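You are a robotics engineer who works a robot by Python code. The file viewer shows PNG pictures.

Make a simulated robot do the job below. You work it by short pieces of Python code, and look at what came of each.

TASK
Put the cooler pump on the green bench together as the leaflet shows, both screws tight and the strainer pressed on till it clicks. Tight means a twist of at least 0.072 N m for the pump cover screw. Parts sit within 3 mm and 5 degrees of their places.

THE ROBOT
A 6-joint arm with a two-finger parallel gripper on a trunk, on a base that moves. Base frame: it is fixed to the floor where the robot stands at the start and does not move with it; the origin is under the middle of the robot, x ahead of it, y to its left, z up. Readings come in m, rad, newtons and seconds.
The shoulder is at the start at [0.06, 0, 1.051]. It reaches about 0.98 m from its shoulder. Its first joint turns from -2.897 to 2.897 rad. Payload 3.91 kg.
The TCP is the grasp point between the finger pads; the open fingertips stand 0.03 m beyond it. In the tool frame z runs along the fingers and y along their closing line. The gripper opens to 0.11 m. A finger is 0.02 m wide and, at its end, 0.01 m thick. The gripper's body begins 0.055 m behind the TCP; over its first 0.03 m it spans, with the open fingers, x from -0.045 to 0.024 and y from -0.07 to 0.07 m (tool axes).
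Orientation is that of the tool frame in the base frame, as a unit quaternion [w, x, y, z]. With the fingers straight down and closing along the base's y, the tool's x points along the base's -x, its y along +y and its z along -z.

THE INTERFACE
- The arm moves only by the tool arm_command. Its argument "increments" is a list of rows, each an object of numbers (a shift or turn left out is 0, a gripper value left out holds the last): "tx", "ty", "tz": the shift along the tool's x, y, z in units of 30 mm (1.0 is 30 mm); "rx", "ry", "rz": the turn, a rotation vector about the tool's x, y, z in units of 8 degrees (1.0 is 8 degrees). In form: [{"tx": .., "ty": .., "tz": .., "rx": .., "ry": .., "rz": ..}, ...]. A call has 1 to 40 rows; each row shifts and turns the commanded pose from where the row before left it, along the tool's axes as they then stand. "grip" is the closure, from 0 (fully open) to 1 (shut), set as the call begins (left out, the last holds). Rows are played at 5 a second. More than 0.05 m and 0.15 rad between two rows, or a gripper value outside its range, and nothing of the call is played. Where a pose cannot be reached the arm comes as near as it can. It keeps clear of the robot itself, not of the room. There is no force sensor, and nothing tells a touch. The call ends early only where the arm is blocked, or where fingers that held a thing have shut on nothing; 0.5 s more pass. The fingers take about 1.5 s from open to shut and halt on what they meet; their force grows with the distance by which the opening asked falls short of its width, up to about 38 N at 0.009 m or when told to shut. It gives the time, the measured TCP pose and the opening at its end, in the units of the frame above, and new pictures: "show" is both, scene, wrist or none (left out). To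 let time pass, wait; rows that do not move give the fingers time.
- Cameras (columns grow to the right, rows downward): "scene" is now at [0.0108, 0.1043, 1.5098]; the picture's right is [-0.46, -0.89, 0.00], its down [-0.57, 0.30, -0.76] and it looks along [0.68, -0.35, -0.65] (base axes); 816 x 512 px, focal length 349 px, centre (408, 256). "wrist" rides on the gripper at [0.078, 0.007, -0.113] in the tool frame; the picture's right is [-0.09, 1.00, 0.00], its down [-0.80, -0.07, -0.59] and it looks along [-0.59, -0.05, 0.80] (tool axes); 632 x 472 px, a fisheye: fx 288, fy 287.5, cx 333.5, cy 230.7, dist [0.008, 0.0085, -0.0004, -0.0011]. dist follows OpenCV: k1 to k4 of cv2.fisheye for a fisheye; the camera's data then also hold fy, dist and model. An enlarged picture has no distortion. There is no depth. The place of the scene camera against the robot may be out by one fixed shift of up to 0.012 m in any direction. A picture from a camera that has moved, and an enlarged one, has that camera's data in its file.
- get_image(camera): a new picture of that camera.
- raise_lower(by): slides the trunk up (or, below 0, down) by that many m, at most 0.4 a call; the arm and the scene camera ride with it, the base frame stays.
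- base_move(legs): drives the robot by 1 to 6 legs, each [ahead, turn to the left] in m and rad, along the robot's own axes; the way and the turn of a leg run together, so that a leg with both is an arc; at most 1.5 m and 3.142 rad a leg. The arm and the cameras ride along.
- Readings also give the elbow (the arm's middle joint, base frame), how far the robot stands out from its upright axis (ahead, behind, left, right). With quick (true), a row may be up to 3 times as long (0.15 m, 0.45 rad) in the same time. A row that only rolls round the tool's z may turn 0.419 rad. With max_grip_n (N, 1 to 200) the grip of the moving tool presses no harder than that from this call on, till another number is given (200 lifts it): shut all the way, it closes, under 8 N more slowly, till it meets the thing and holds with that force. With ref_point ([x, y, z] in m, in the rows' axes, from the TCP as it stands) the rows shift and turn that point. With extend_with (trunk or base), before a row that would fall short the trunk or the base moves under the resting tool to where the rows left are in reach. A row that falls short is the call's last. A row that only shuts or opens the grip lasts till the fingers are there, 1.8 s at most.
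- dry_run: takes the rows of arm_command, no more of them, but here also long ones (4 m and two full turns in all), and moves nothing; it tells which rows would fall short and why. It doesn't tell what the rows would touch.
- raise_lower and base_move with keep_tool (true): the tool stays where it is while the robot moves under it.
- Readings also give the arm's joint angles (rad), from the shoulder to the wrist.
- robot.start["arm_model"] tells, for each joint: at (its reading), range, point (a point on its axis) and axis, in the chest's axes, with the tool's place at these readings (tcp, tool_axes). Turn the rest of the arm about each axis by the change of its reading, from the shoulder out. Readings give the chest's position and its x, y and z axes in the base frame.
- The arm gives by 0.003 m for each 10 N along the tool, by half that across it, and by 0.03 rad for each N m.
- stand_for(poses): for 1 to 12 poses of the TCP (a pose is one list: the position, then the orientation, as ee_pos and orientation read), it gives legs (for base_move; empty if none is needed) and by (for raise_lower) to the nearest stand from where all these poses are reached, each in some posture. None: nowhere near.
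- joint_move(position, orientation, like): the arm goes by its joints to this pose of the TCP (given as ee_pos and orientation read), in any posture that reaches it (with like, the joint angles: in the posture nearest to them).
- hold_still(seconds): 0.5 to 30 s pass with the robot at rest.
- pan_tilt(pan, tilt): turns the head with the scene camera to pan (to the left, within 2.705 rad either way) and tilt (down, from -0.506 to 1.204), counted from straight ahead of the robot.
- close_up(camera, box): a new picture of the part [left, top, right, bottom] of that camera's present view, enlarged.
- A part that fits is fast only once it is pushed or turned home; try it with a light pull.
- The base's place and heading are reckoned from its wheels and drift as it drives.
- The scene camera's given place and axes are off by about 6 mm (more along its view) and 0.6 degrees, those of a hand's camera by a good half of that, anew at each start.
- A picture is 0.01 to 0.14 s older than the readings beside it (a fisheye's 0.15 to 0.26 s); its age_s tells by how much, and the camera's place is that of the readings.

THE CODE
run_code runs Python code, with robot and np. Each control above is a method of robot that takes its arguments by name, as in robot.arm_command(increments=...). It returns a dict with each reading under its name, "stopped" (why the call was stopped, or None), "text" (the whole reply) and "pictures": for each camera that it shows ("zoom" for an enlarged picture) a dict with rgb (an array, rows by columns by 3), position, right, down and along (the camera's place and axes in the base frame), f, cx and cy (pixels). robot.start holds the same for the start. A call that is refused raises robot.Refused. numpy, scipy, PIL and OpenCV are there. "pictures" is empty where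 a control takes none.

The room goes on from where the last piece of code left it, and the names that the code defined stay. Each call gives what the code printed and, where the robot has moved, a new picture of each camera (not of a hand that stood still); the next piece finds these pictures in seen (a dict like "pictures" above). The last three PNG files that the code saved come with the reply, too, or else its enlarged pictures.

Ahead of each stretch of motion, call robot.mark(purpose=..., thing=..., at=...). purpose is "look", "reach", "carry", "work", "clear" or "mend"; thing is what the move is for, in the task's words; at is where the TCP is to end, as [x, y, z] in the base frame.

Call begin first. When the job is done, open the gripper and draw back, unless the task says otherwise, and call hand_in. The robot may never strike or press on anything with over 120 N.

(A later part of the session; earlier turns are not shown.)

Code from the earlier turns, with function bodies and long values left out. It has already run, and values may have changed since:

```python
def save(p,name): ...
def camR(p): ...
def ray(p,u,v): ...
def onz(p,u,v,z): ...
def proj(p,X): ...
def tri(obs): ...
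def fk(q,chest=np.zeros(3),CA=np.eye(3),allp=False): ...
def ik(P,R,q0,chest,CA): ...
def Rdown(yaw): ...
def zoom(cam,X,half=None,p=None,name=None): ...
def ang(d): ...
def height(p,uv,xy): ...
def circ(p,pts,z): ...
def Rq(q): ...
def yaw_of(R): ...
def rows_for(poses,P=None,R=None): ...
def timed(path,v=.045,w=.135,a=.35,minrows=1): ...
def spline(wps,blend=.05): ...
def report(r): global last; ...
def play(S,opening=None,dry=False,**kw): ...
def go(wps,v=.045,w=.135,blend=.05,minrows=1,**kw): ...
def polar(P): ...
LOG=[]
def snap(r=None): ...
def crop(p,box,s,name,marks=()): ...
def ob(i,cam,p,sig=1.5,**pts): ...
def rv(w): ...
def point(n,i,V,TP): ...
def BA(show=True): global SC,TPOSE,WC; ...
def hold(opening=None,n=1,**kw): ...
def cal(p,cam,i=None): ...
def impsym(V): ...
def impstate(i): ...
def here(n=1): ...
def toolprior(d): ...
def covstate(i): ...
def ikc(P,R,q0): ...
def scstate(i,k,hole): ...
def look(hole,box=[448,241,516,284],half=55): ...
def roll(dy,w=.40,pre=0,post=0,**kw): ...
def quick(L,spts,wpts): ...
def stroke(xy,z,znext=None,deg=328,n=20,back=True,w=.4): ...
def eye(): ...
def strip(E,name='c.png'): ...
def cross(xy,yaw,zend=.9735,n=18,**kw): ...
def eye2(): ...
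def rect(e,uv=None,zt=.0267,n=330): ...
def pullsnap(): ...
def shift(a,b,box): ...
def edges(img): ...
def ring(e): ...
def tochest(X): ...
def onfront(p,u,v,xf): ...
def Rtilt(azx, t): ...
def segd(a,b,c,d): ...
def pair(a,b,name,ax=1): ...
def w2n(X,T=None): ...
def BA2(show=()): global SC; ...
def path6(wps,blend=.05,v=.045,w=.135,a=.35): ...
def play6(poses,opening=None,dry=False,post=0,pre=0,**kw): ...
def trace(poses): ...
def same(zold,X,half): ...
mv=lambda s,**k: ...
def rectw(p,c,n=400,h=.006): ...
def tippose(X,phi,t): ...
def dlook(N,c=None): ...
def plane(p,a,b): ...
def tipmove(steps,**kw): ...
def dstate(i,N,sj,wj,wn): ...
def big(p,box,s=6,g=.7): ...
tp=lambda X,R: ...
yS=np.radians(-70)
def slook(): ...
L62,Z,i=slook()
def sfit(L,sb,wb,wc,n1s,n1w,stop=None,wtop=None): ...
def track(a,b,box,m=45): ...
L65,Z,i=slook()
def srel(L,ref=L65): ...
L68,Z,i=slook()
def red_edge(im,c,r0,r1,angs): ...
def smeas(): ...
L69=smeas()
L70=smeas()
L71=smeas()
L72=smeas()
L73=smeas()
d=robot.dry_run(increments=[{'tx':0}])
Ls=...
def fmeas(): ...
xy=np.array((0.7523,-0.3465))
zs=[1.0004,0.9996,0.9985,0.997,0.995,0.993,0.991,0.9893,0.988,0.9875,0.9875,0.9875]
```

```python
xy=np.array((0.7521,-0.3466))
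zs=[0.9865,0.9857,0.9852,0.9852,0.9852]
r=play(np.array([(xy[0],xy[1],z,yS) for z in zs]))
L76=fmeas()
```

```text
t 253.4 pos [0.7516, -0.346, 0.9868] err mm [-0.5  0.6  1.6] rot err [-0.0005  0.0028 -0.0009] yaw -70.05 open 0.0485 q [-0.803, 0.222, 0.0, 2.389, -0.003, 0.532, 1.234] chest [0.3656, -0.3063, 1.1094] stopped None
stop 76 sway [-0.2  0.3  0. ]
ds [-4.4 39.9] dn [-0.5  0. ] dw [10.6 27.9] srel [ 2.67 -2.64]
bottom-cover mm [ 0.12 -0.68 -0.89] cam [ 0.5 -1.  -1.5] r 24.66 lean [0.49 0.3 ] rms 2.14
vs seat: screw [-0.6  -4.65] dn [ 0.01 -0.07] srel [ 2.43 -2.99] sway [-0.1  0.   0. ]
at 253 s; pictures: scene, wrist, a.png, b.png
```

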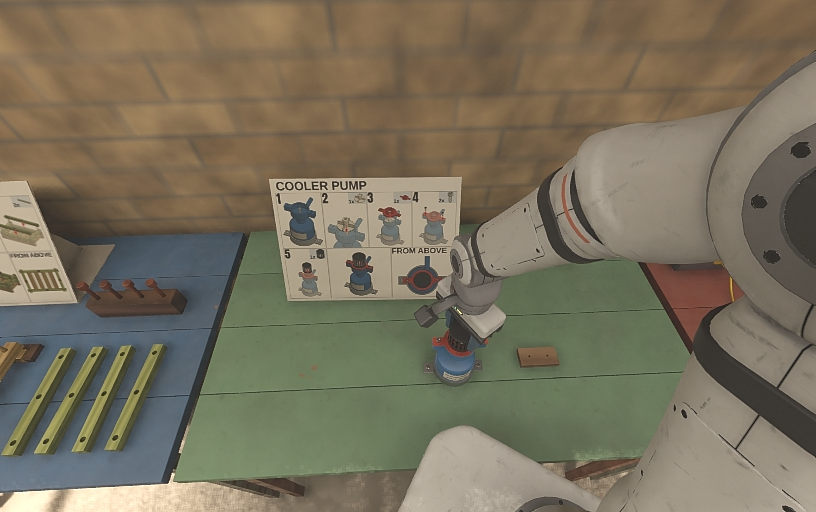

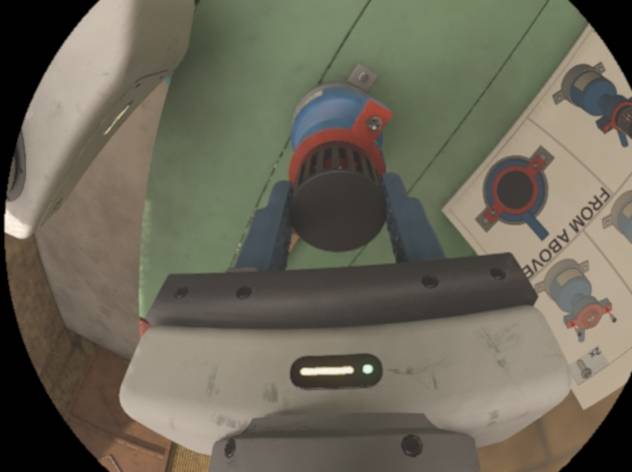

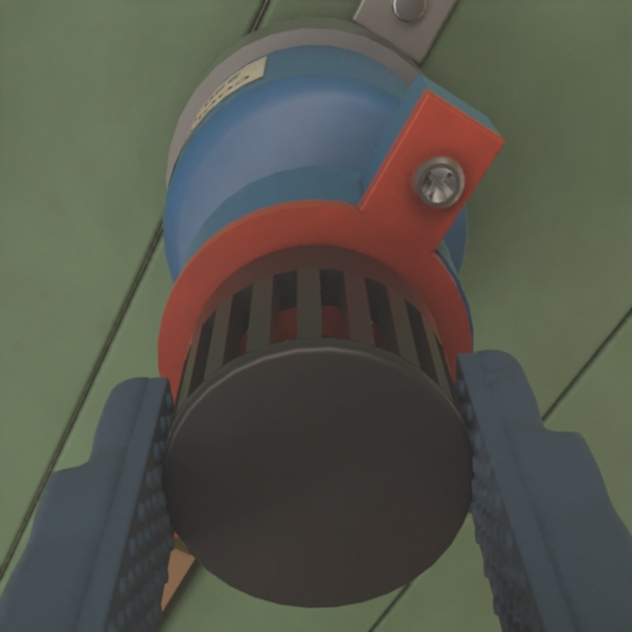

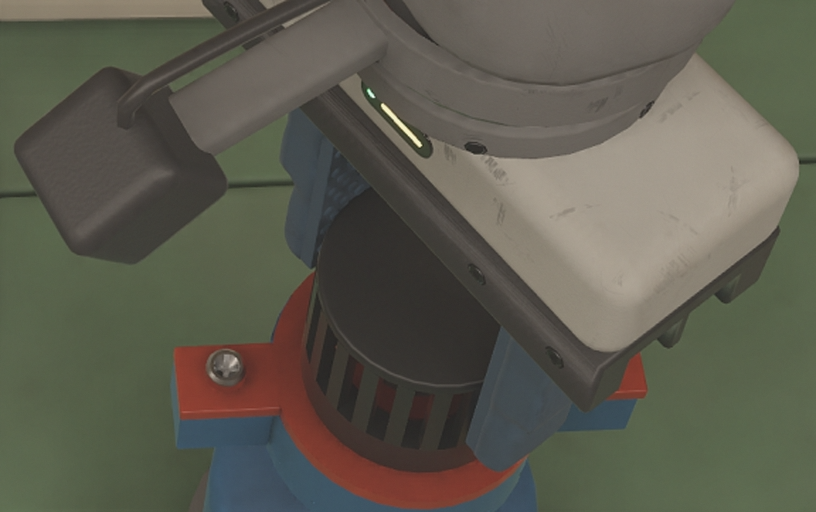

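```python
zs=[0.9844,0.9837,0.9832,0.9832,0.9832]
r=play(np.array([(xy[0],xy[1],z,yS) for z in zs]))
L77=fmeas()
```

```text
t 254.5 pos [0.7523, -0.3463, 0.9848] err mm [0.2 0.3 1.6] rot err [-0.0005  0.0028 -0.0009] yaw -70.05 open 0.0485 q [-0.803, 0.225, 0.0, 2.389, -0.002, 0.529, 1.232] chest [0.3655, -0.3062, 1.1094] stopped None
stop 77 sway [-0.4  0.5  0. ]
ds [-6.5 42.1] dn [-0.3 -0.6] dw [11.2 32.4] srel [0.23 0.01]
bottom-cover mm [-0.04 -0.15 -1.64] cam [ 0.6 -0.8 -1.5] r 24.65 lean [0.49 0.3 ] rms 2.09
vs seat: screw [-0.04 -0.17] dn [ 0.2  -0.68] srel [ 0.02 -0.28] sway [-0.3  0.2  0. ]
at 255 s; pictures: scene, wrist, a.png, b.png
```

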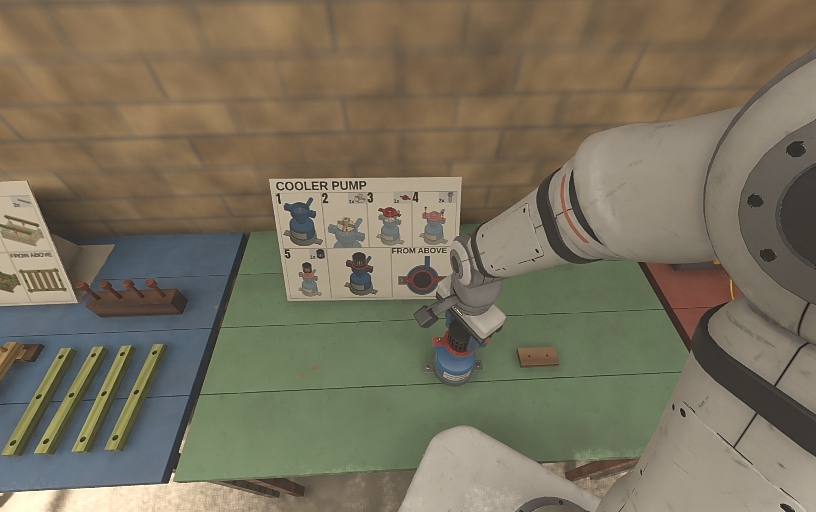

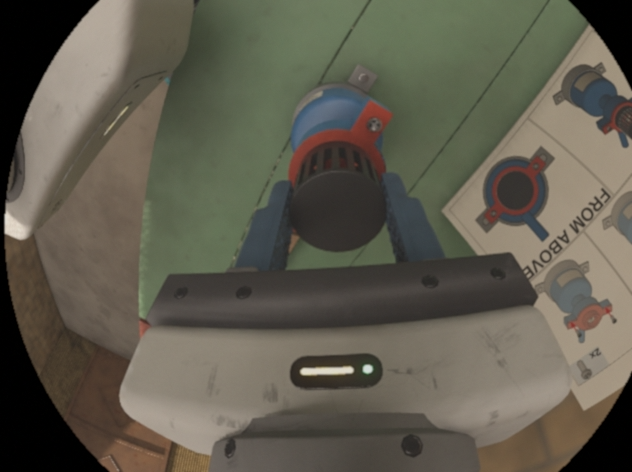

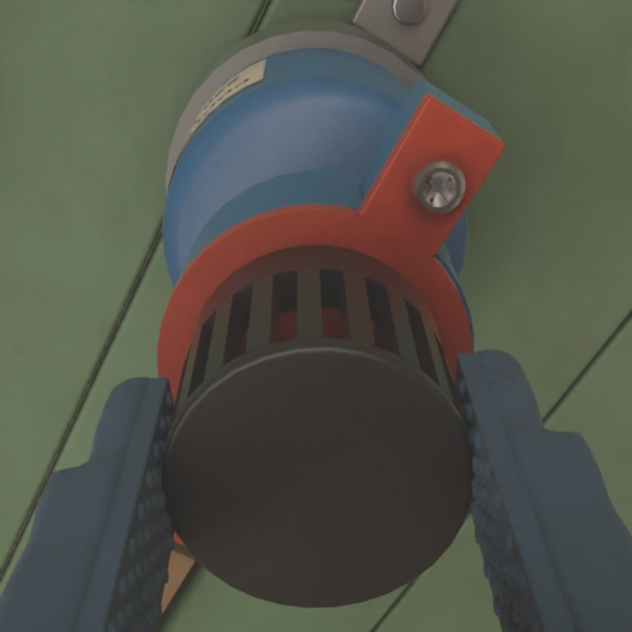

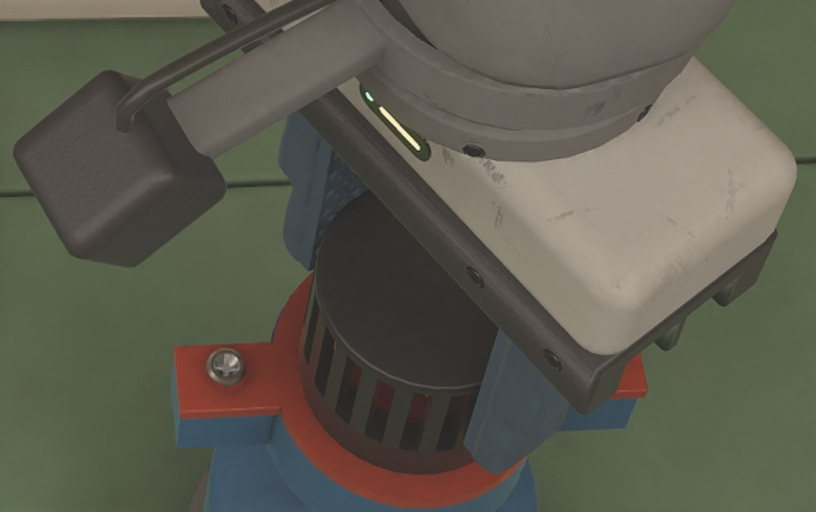

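```python
zs=[0.9818,0.9806,0.9806,0.9818,0.9832,0.9842,0.9849,0.9853,0.9853,0.9853]
r=play(np.array([(xy[0],xy[1],z,yS) for z in zs]))
L78=fmeas()
```

```text
t 256.6 pos [0.7523, -0.3462, 0.9848] err mm [ 0.2  0.4 -0.5] rot err [-0.0005  0.0028 -0.0009] yaw -70.05 open 0.0485 q [-0.805, 0.223, 0.0, 2.391, -0.002, 0.529, 1.236] chest [0.3656, -0.3064, 1.1094] stopped None
stop 78 sway [-0.3  0.3  0. ]
ds [-7.2 42.4] dn [-0.6 -0.2] dw [11.2 32.4] srel [-0.05  0.03]
bottom-cover mm [-0.04 -0.05 -1.59] cam [ 0.6 -0.8 -1.6] r 24.63 lean [0.5  0.32] rms 2.14
vs seat: screw [-0.03 -0.14] dn [-0.09 -0.2 ] srel [ 0.2  -0.01] sway [-0.2  0.   0. ]
at 257 s; pictures: scene, wrist, a.png, b.png
```

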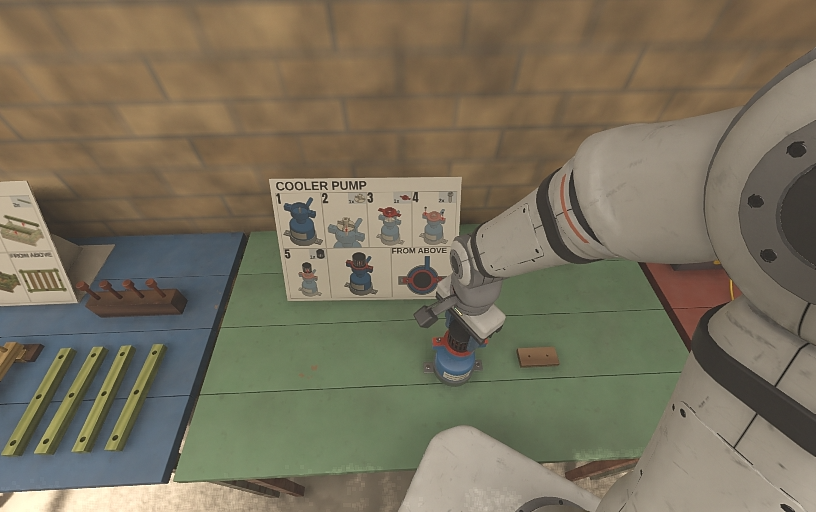

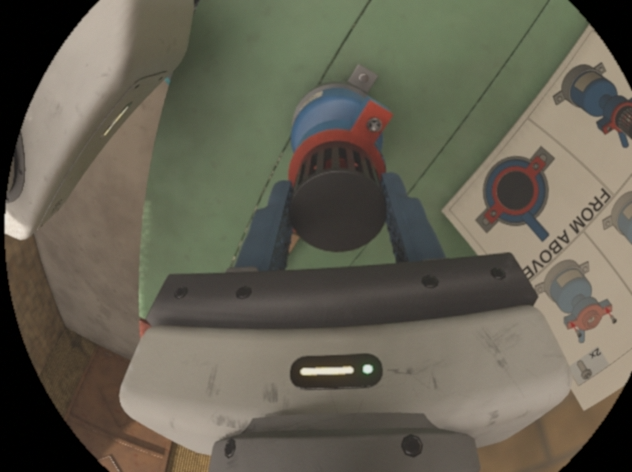

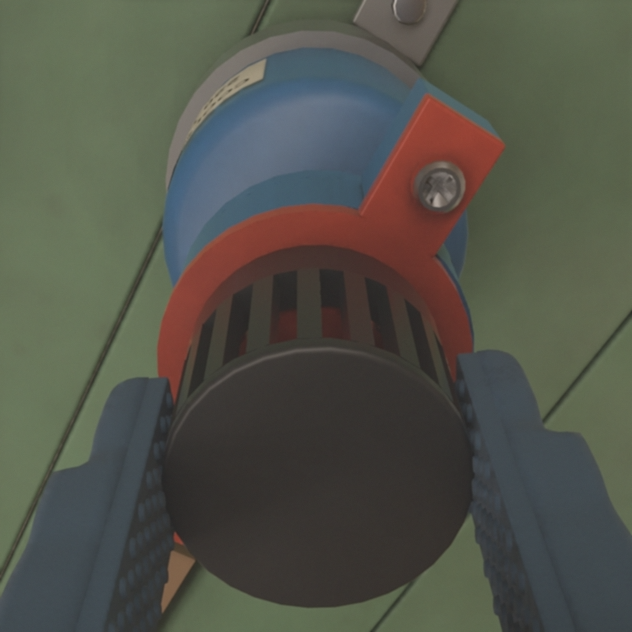

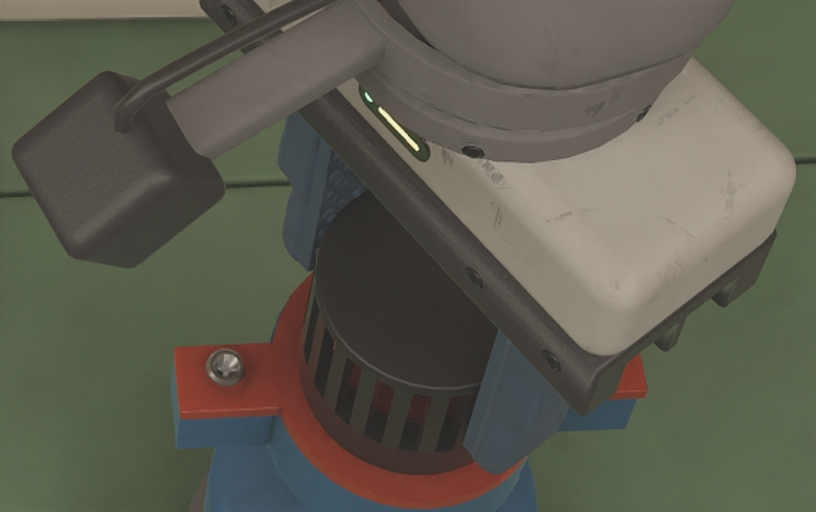

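```python
zs=[0.9858,0.9862,0.9862,0.9862]
r=play(np.array([(xy[0],xy[1],z,yS) for z in zs]))
L79=fmeas()
```

```text
t 257.5 pos [0.7523, -0.3463, 0.9848] err mm [ 0.2  0.3 -1.4] rot err [-0.0005  0.0028 -0.0009] yaw -70.05 open 0.0485 q [-0.803, 0.223, 0.0, 2.391, 0.0, 0.527, 1.23] chest [0.3658, -0.3061, 1.1094] stopped None
stop 79 sway [ 0.   0.7 -0.1]
ds [-5.1 42.7] dn [0.7 0. ] dw [11.2 32.3] srel [0.65 0.09]
bottom-cover mm [-0.01 -0.25 -1.73] cam [ 0.6 -0.8 -1.4] r 24.68 lean [0.49 0.28] rms 2.06
vs seat: screw [-0.08 -0.26] dn [ 1.23 -0.09] srel [0.5  0.11] sway [ 0.1  0.4 -0.1]
at 258 s; pictures: scene, wrist, a.png, b.png
```

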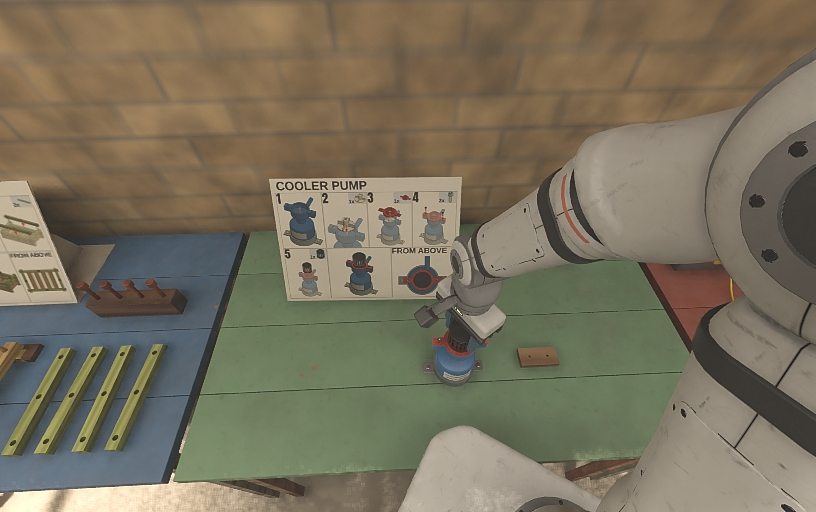

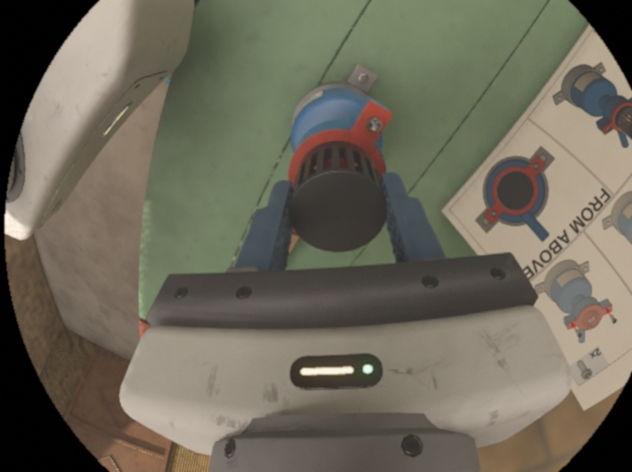

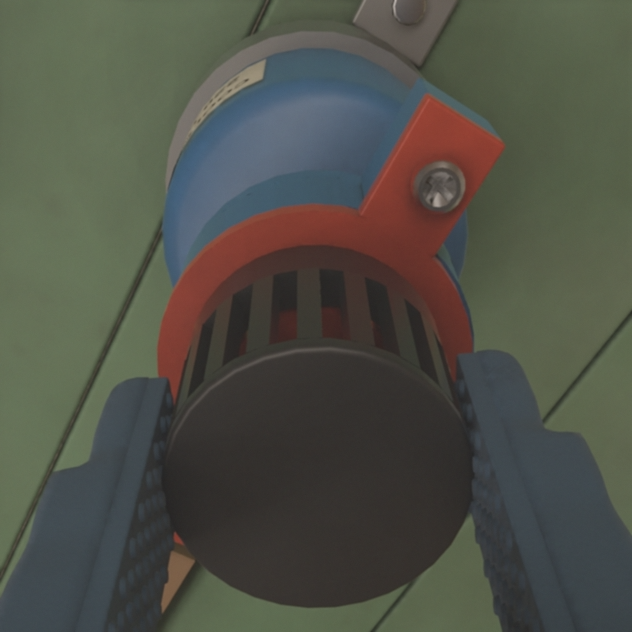

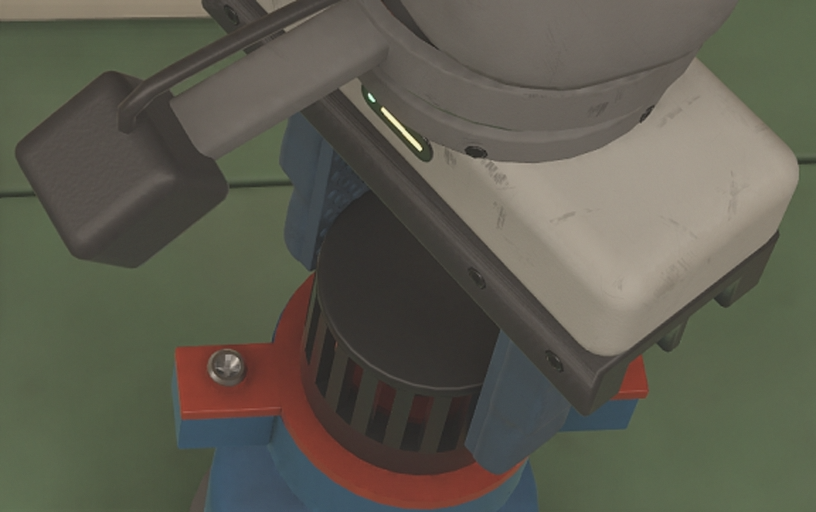

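```python
end=(0.715,-0.40,1.13,yS)
robot.mark(purpose='clear',thing='strainer',at=list(end[:3]))
r=play(np.array([(xy[0],xy[1],z,yS) for z in (0.985,0.9838,0.9838)]))
L80=fmeas()
r=hold(0.076,1)
L81=fmeas()
S=timed(spline([(xy[0],xy[1],1.05,yS),end],0.03),v=.03)
print(S.round(4));print(play(S,dry=True)['text'])
```

```text
t 258.2 pos [0.7523, -0.3463, 0.9848] err mm [0.2 0.3 1. ] rot err [-0.0005  0.0028 -0.0009] yaw -70.05 open 0.0485 q [-0.803, 0.225, 0.0, 2.389, 0.0, 0.529, 1.23] chest [0.3652, -0.3059, 1.1095] stopped None
stop 80 sway [-0.8  0.9  0.1]
ds [-5.9 40.9] dn [ 0.3 -1.4] dw [11.1 32.3] srel [0.33 0.02]
bottom-cover mm [-0.04 -0.13 -1.49] cam [ 0.6 -0.7 -1.4] r 24.65 lean [0.49 0.3 ] rms 2.07
vs seat: screw [-0.1  -0.25] dn [ 0.85 -1.43] srel [ 0.56 -0.32] sway [-0.7  0.6  0.1]
t 259.2 pos [0.7525, -0.3474, 0.9839] err mm [ 0.4 -0.8  0.1] rot err [-0.0005  0.0028 -0.0009] yaw -70.05 open 0.0753 q [-0.801, 0.227, 0.0, 2.391, 0.0, 0.525, 1.23] chest [0.3657, -0.3064, 1.1094] stopped None
stop 81 sway [-0.1  0.3 -0.1]
ds [-6.9 42.9] dn [-0.6  0. ] dw [14.  29.1] srel [0.23 0.57]
bottom-cover mm [-0.26 -0.08 -1.65] cam [-0.3 -1.1 -1.9] r 24.41 lean [0.51 0.44] rms 2.52
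vs seat: screw [ 2.73 -3.54] dn [-0.09  0.03] srel [0.51 0.28] sway [ 0.   0.  -0.1]
[[ 0.7521 -0.3466  0.9934 -1.2217]
 [ 0.7521 -0.3466  1.0125 -1.2217]
 [ 0.7508 -0.3484  1.0398 -1.2217]
 [ 0.7448 -0.3571  1.0648 -1.2217]
 [ 0.7352 -0.3709  1.0864 -1.2217]
 [ 0.7253 -0.3851  1.1077 -1.2217]
 [ 0.7184 -0.395   1.1226 -1.2217]
 [ 0.715  -0.4     1.13   -1.2217]]
every row is in reach
at 259 s; pictures: scene, wrist, a.png, b.png
```

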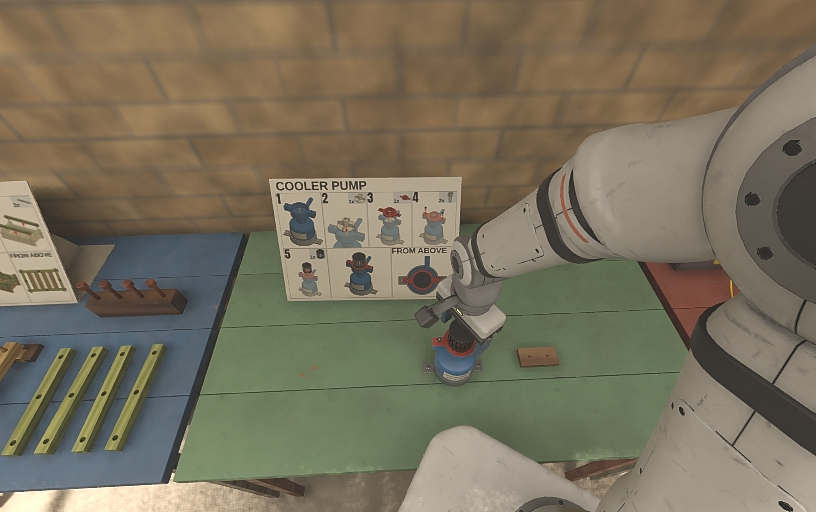

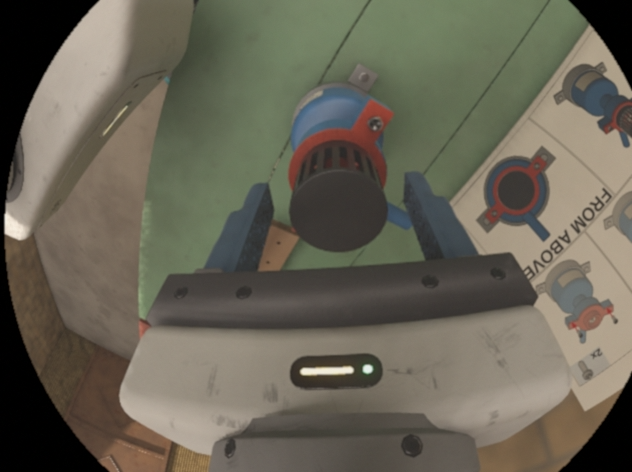

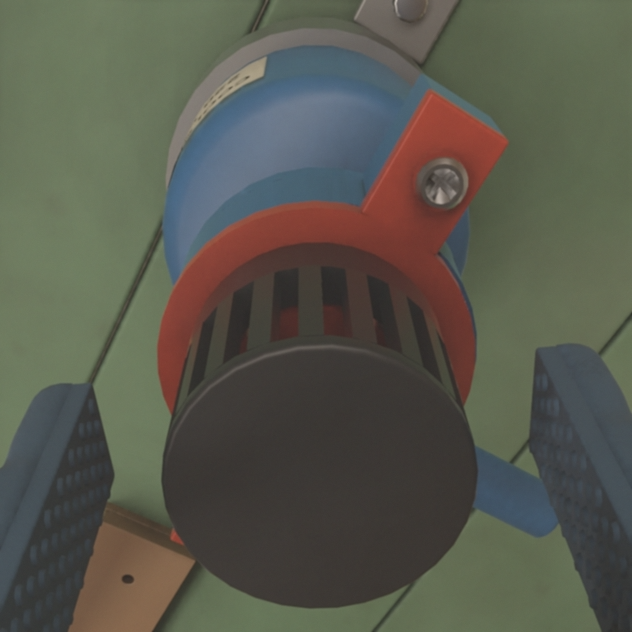

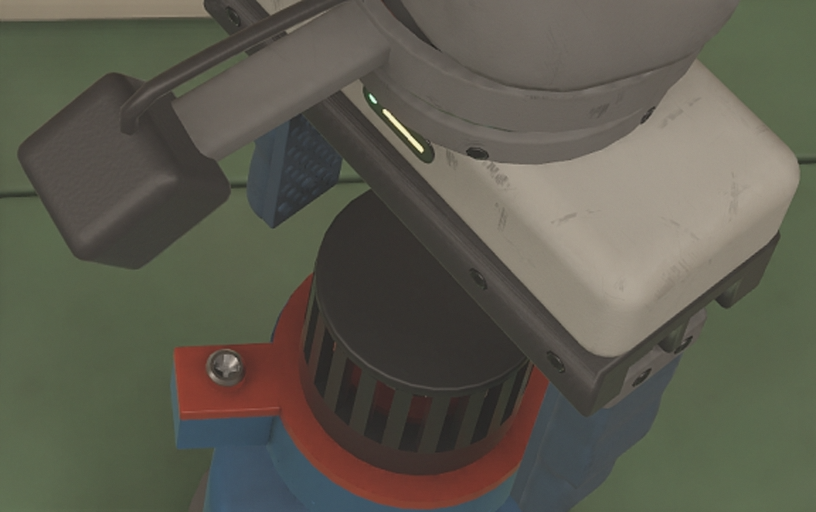

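```python
r=play(S,opening=0.10)
Zs=robot.close_up(camera='scene',box=[412,297,508,357])['pictures']['zoom'];save(Zs,'a.png')
print('srel',track(L71['Z']['s']['rgb'],Zs['rgb'],(330,330,460,440),m=25)-track(L71['Z']['s']['rgb'],Zs['rgb'],(165,340,260,440),m=25))
z=robot.close_up(camera='scene',box=[260,170,660,420])['pictures']['zoom'];save(z,'b.png')
z=robot.close_up(camera='wrist',box=[280,20,500,185])['pictures']['zoom'];save(z,'c.png')
```

```text
t 261.3 pos [0.7129, -0.4011, 1.1309] err mm [-2.1 -1.1  0.9] rot err [-0.0005  0.0028 -0.0009] yaw -70.05 open 0.0994 q [-0.628, -0.138, 0.0, 2.304, 0.0, 0.977, 1.058] chest [0.3658, -0.3063, 1.1094] stopped None
srel [0.2374 0.1148]
at 261 s; pictures: scene, wrist, a.png, b.png, c.png
```

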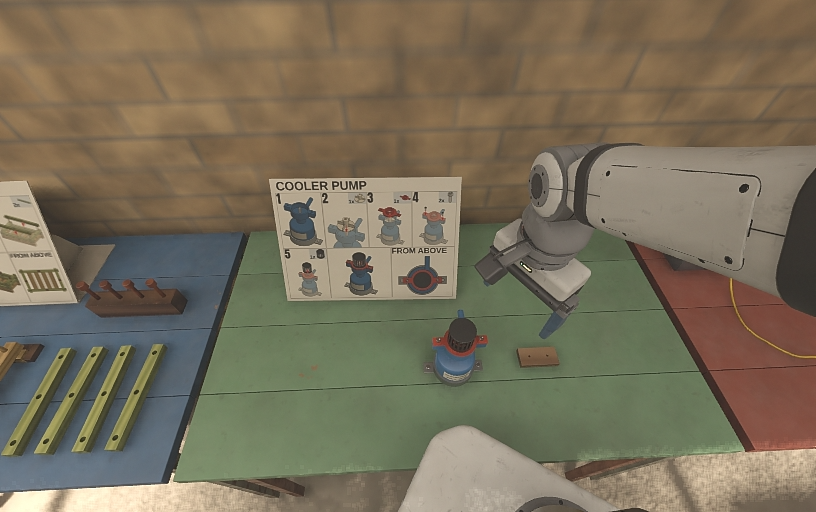

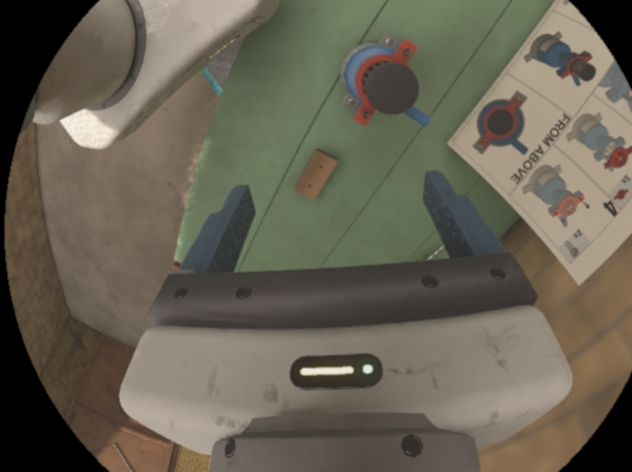

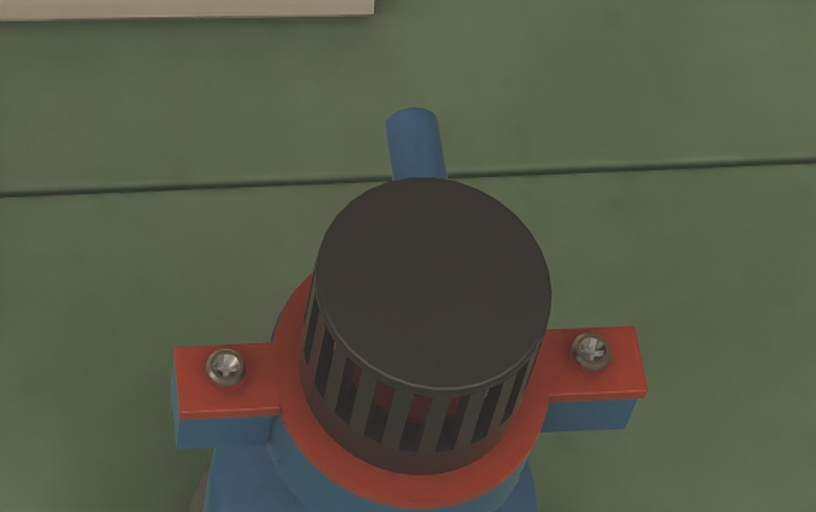

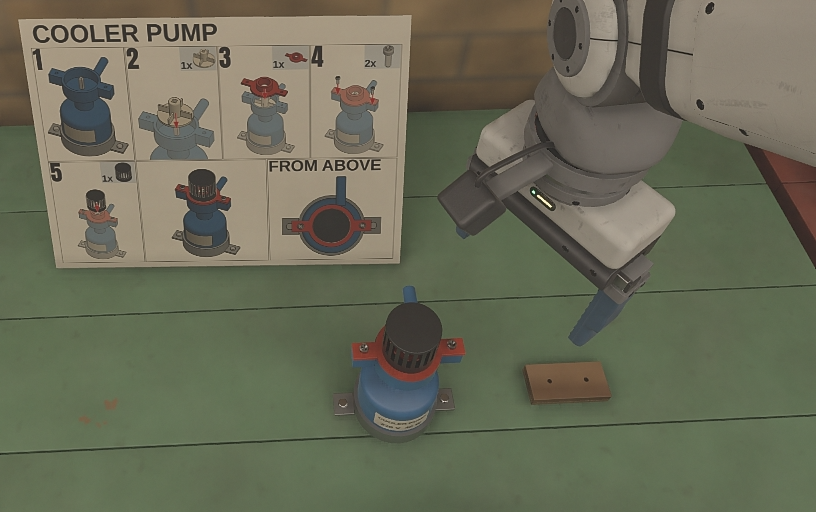

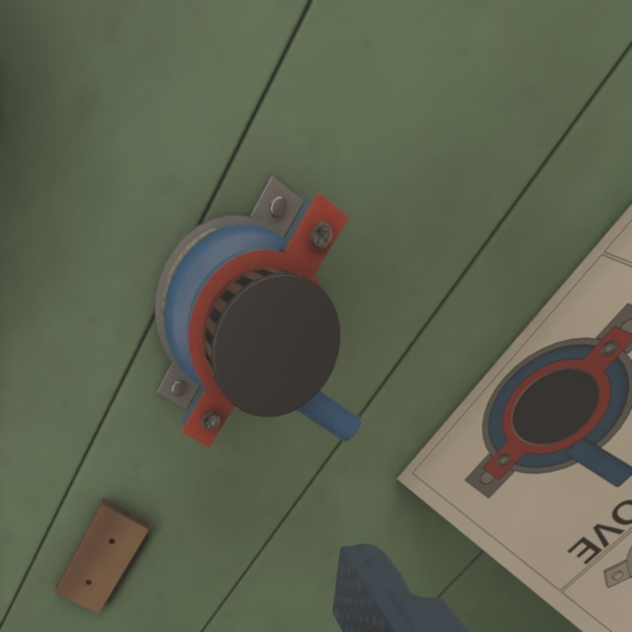

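```python
from PIL import Image
ims=[LOG[k]['S']['rgb'] for k in (50,59,60,61)]
Image.fromarray(np.vstack([np.hstack(ims[:2]),np.hstack(ims[2:])])).save('a.png')
z=robot.close_up(camera='wrist',box=[170,45,260,115])['pictures']['zoom'];save(z,'b.png')
save(robot.start['pictures']['scene'],'c.png')
```

```text
at 261 s; pictures: a.png, b.png, c.png
```

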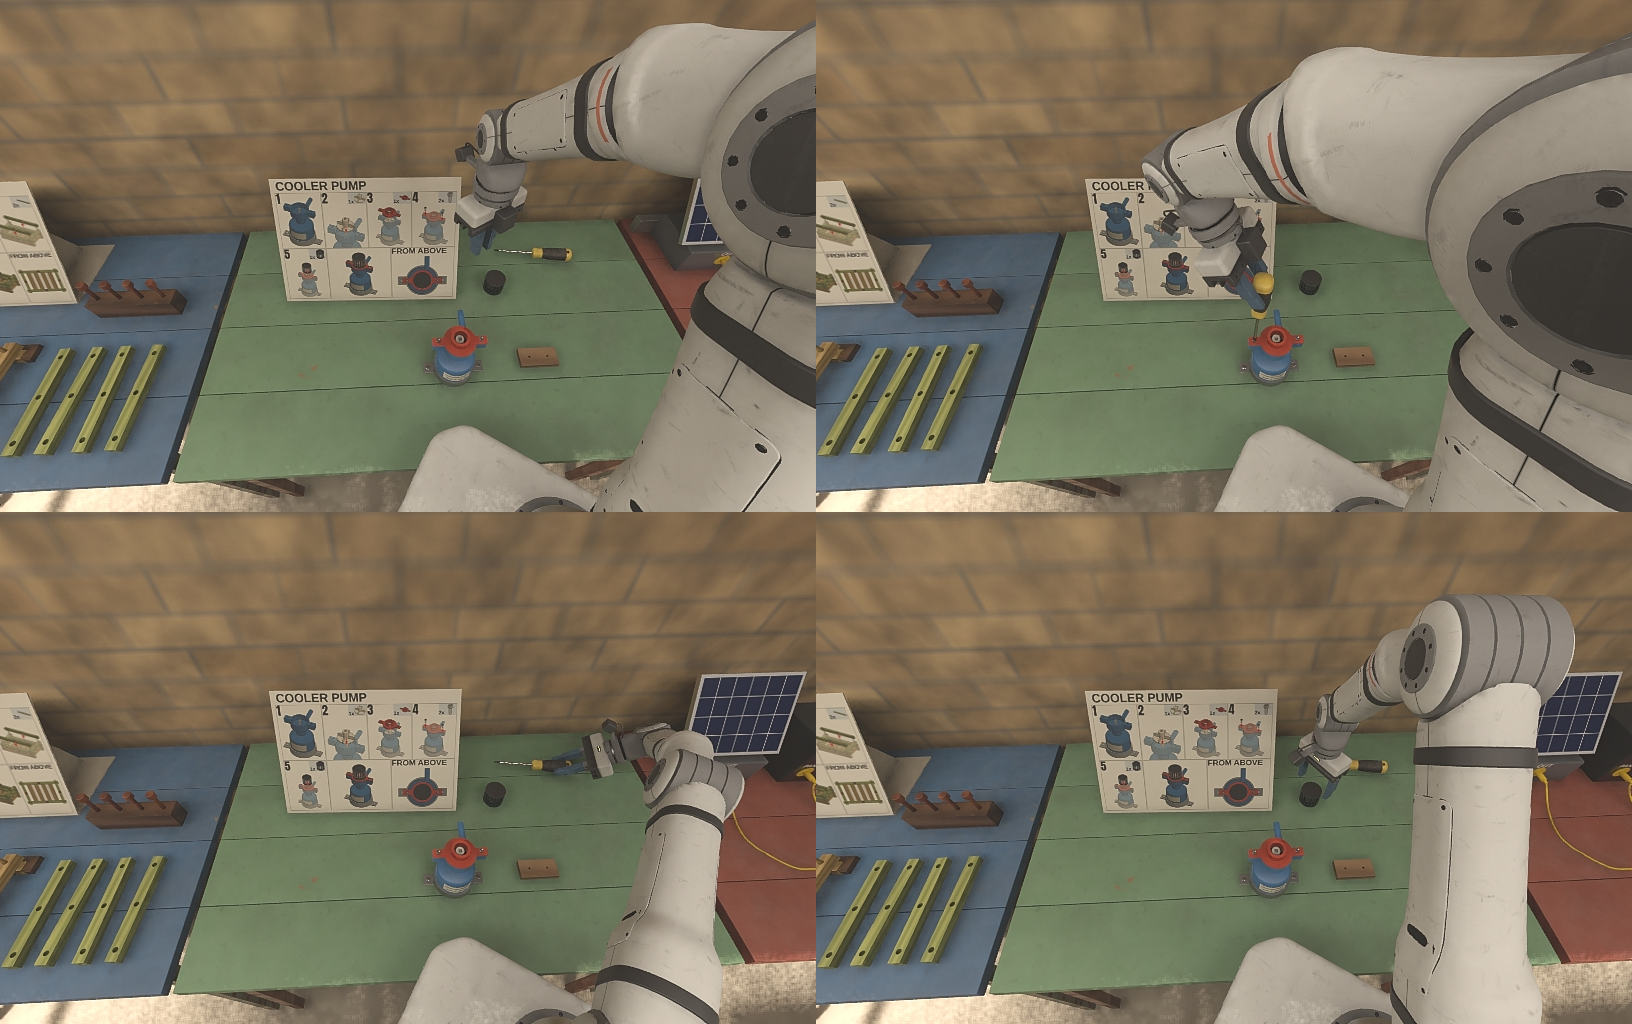

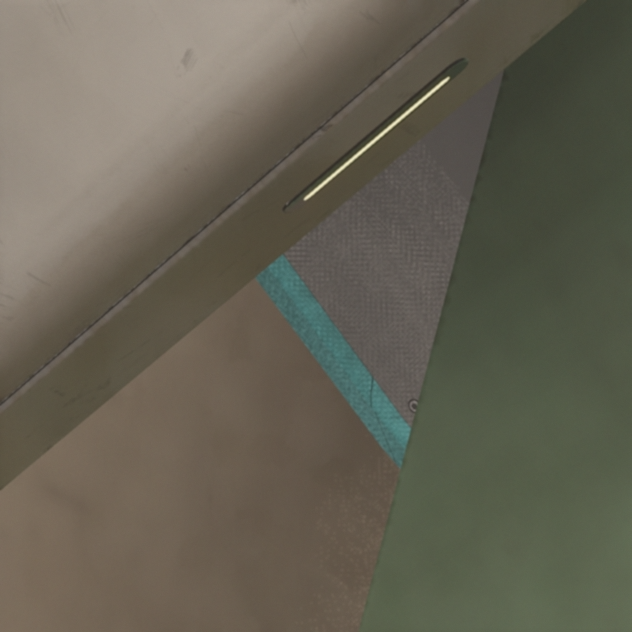

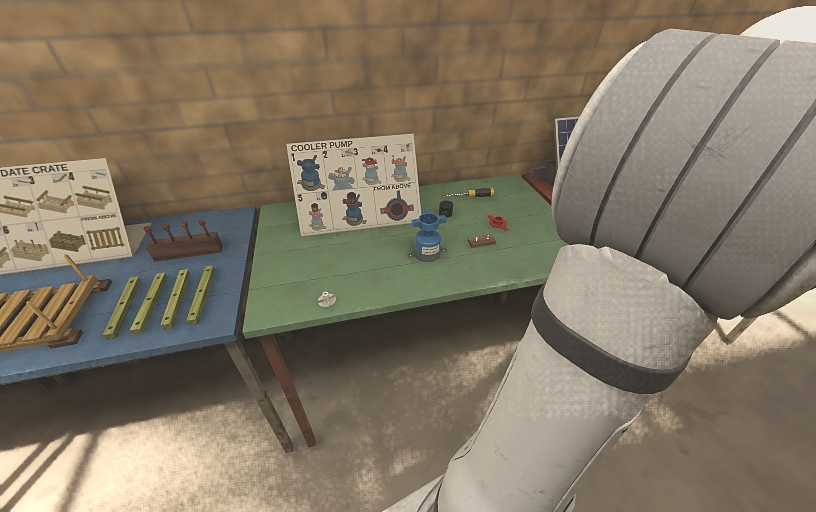

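Request:
hand_in()

```text
Handed in.
```

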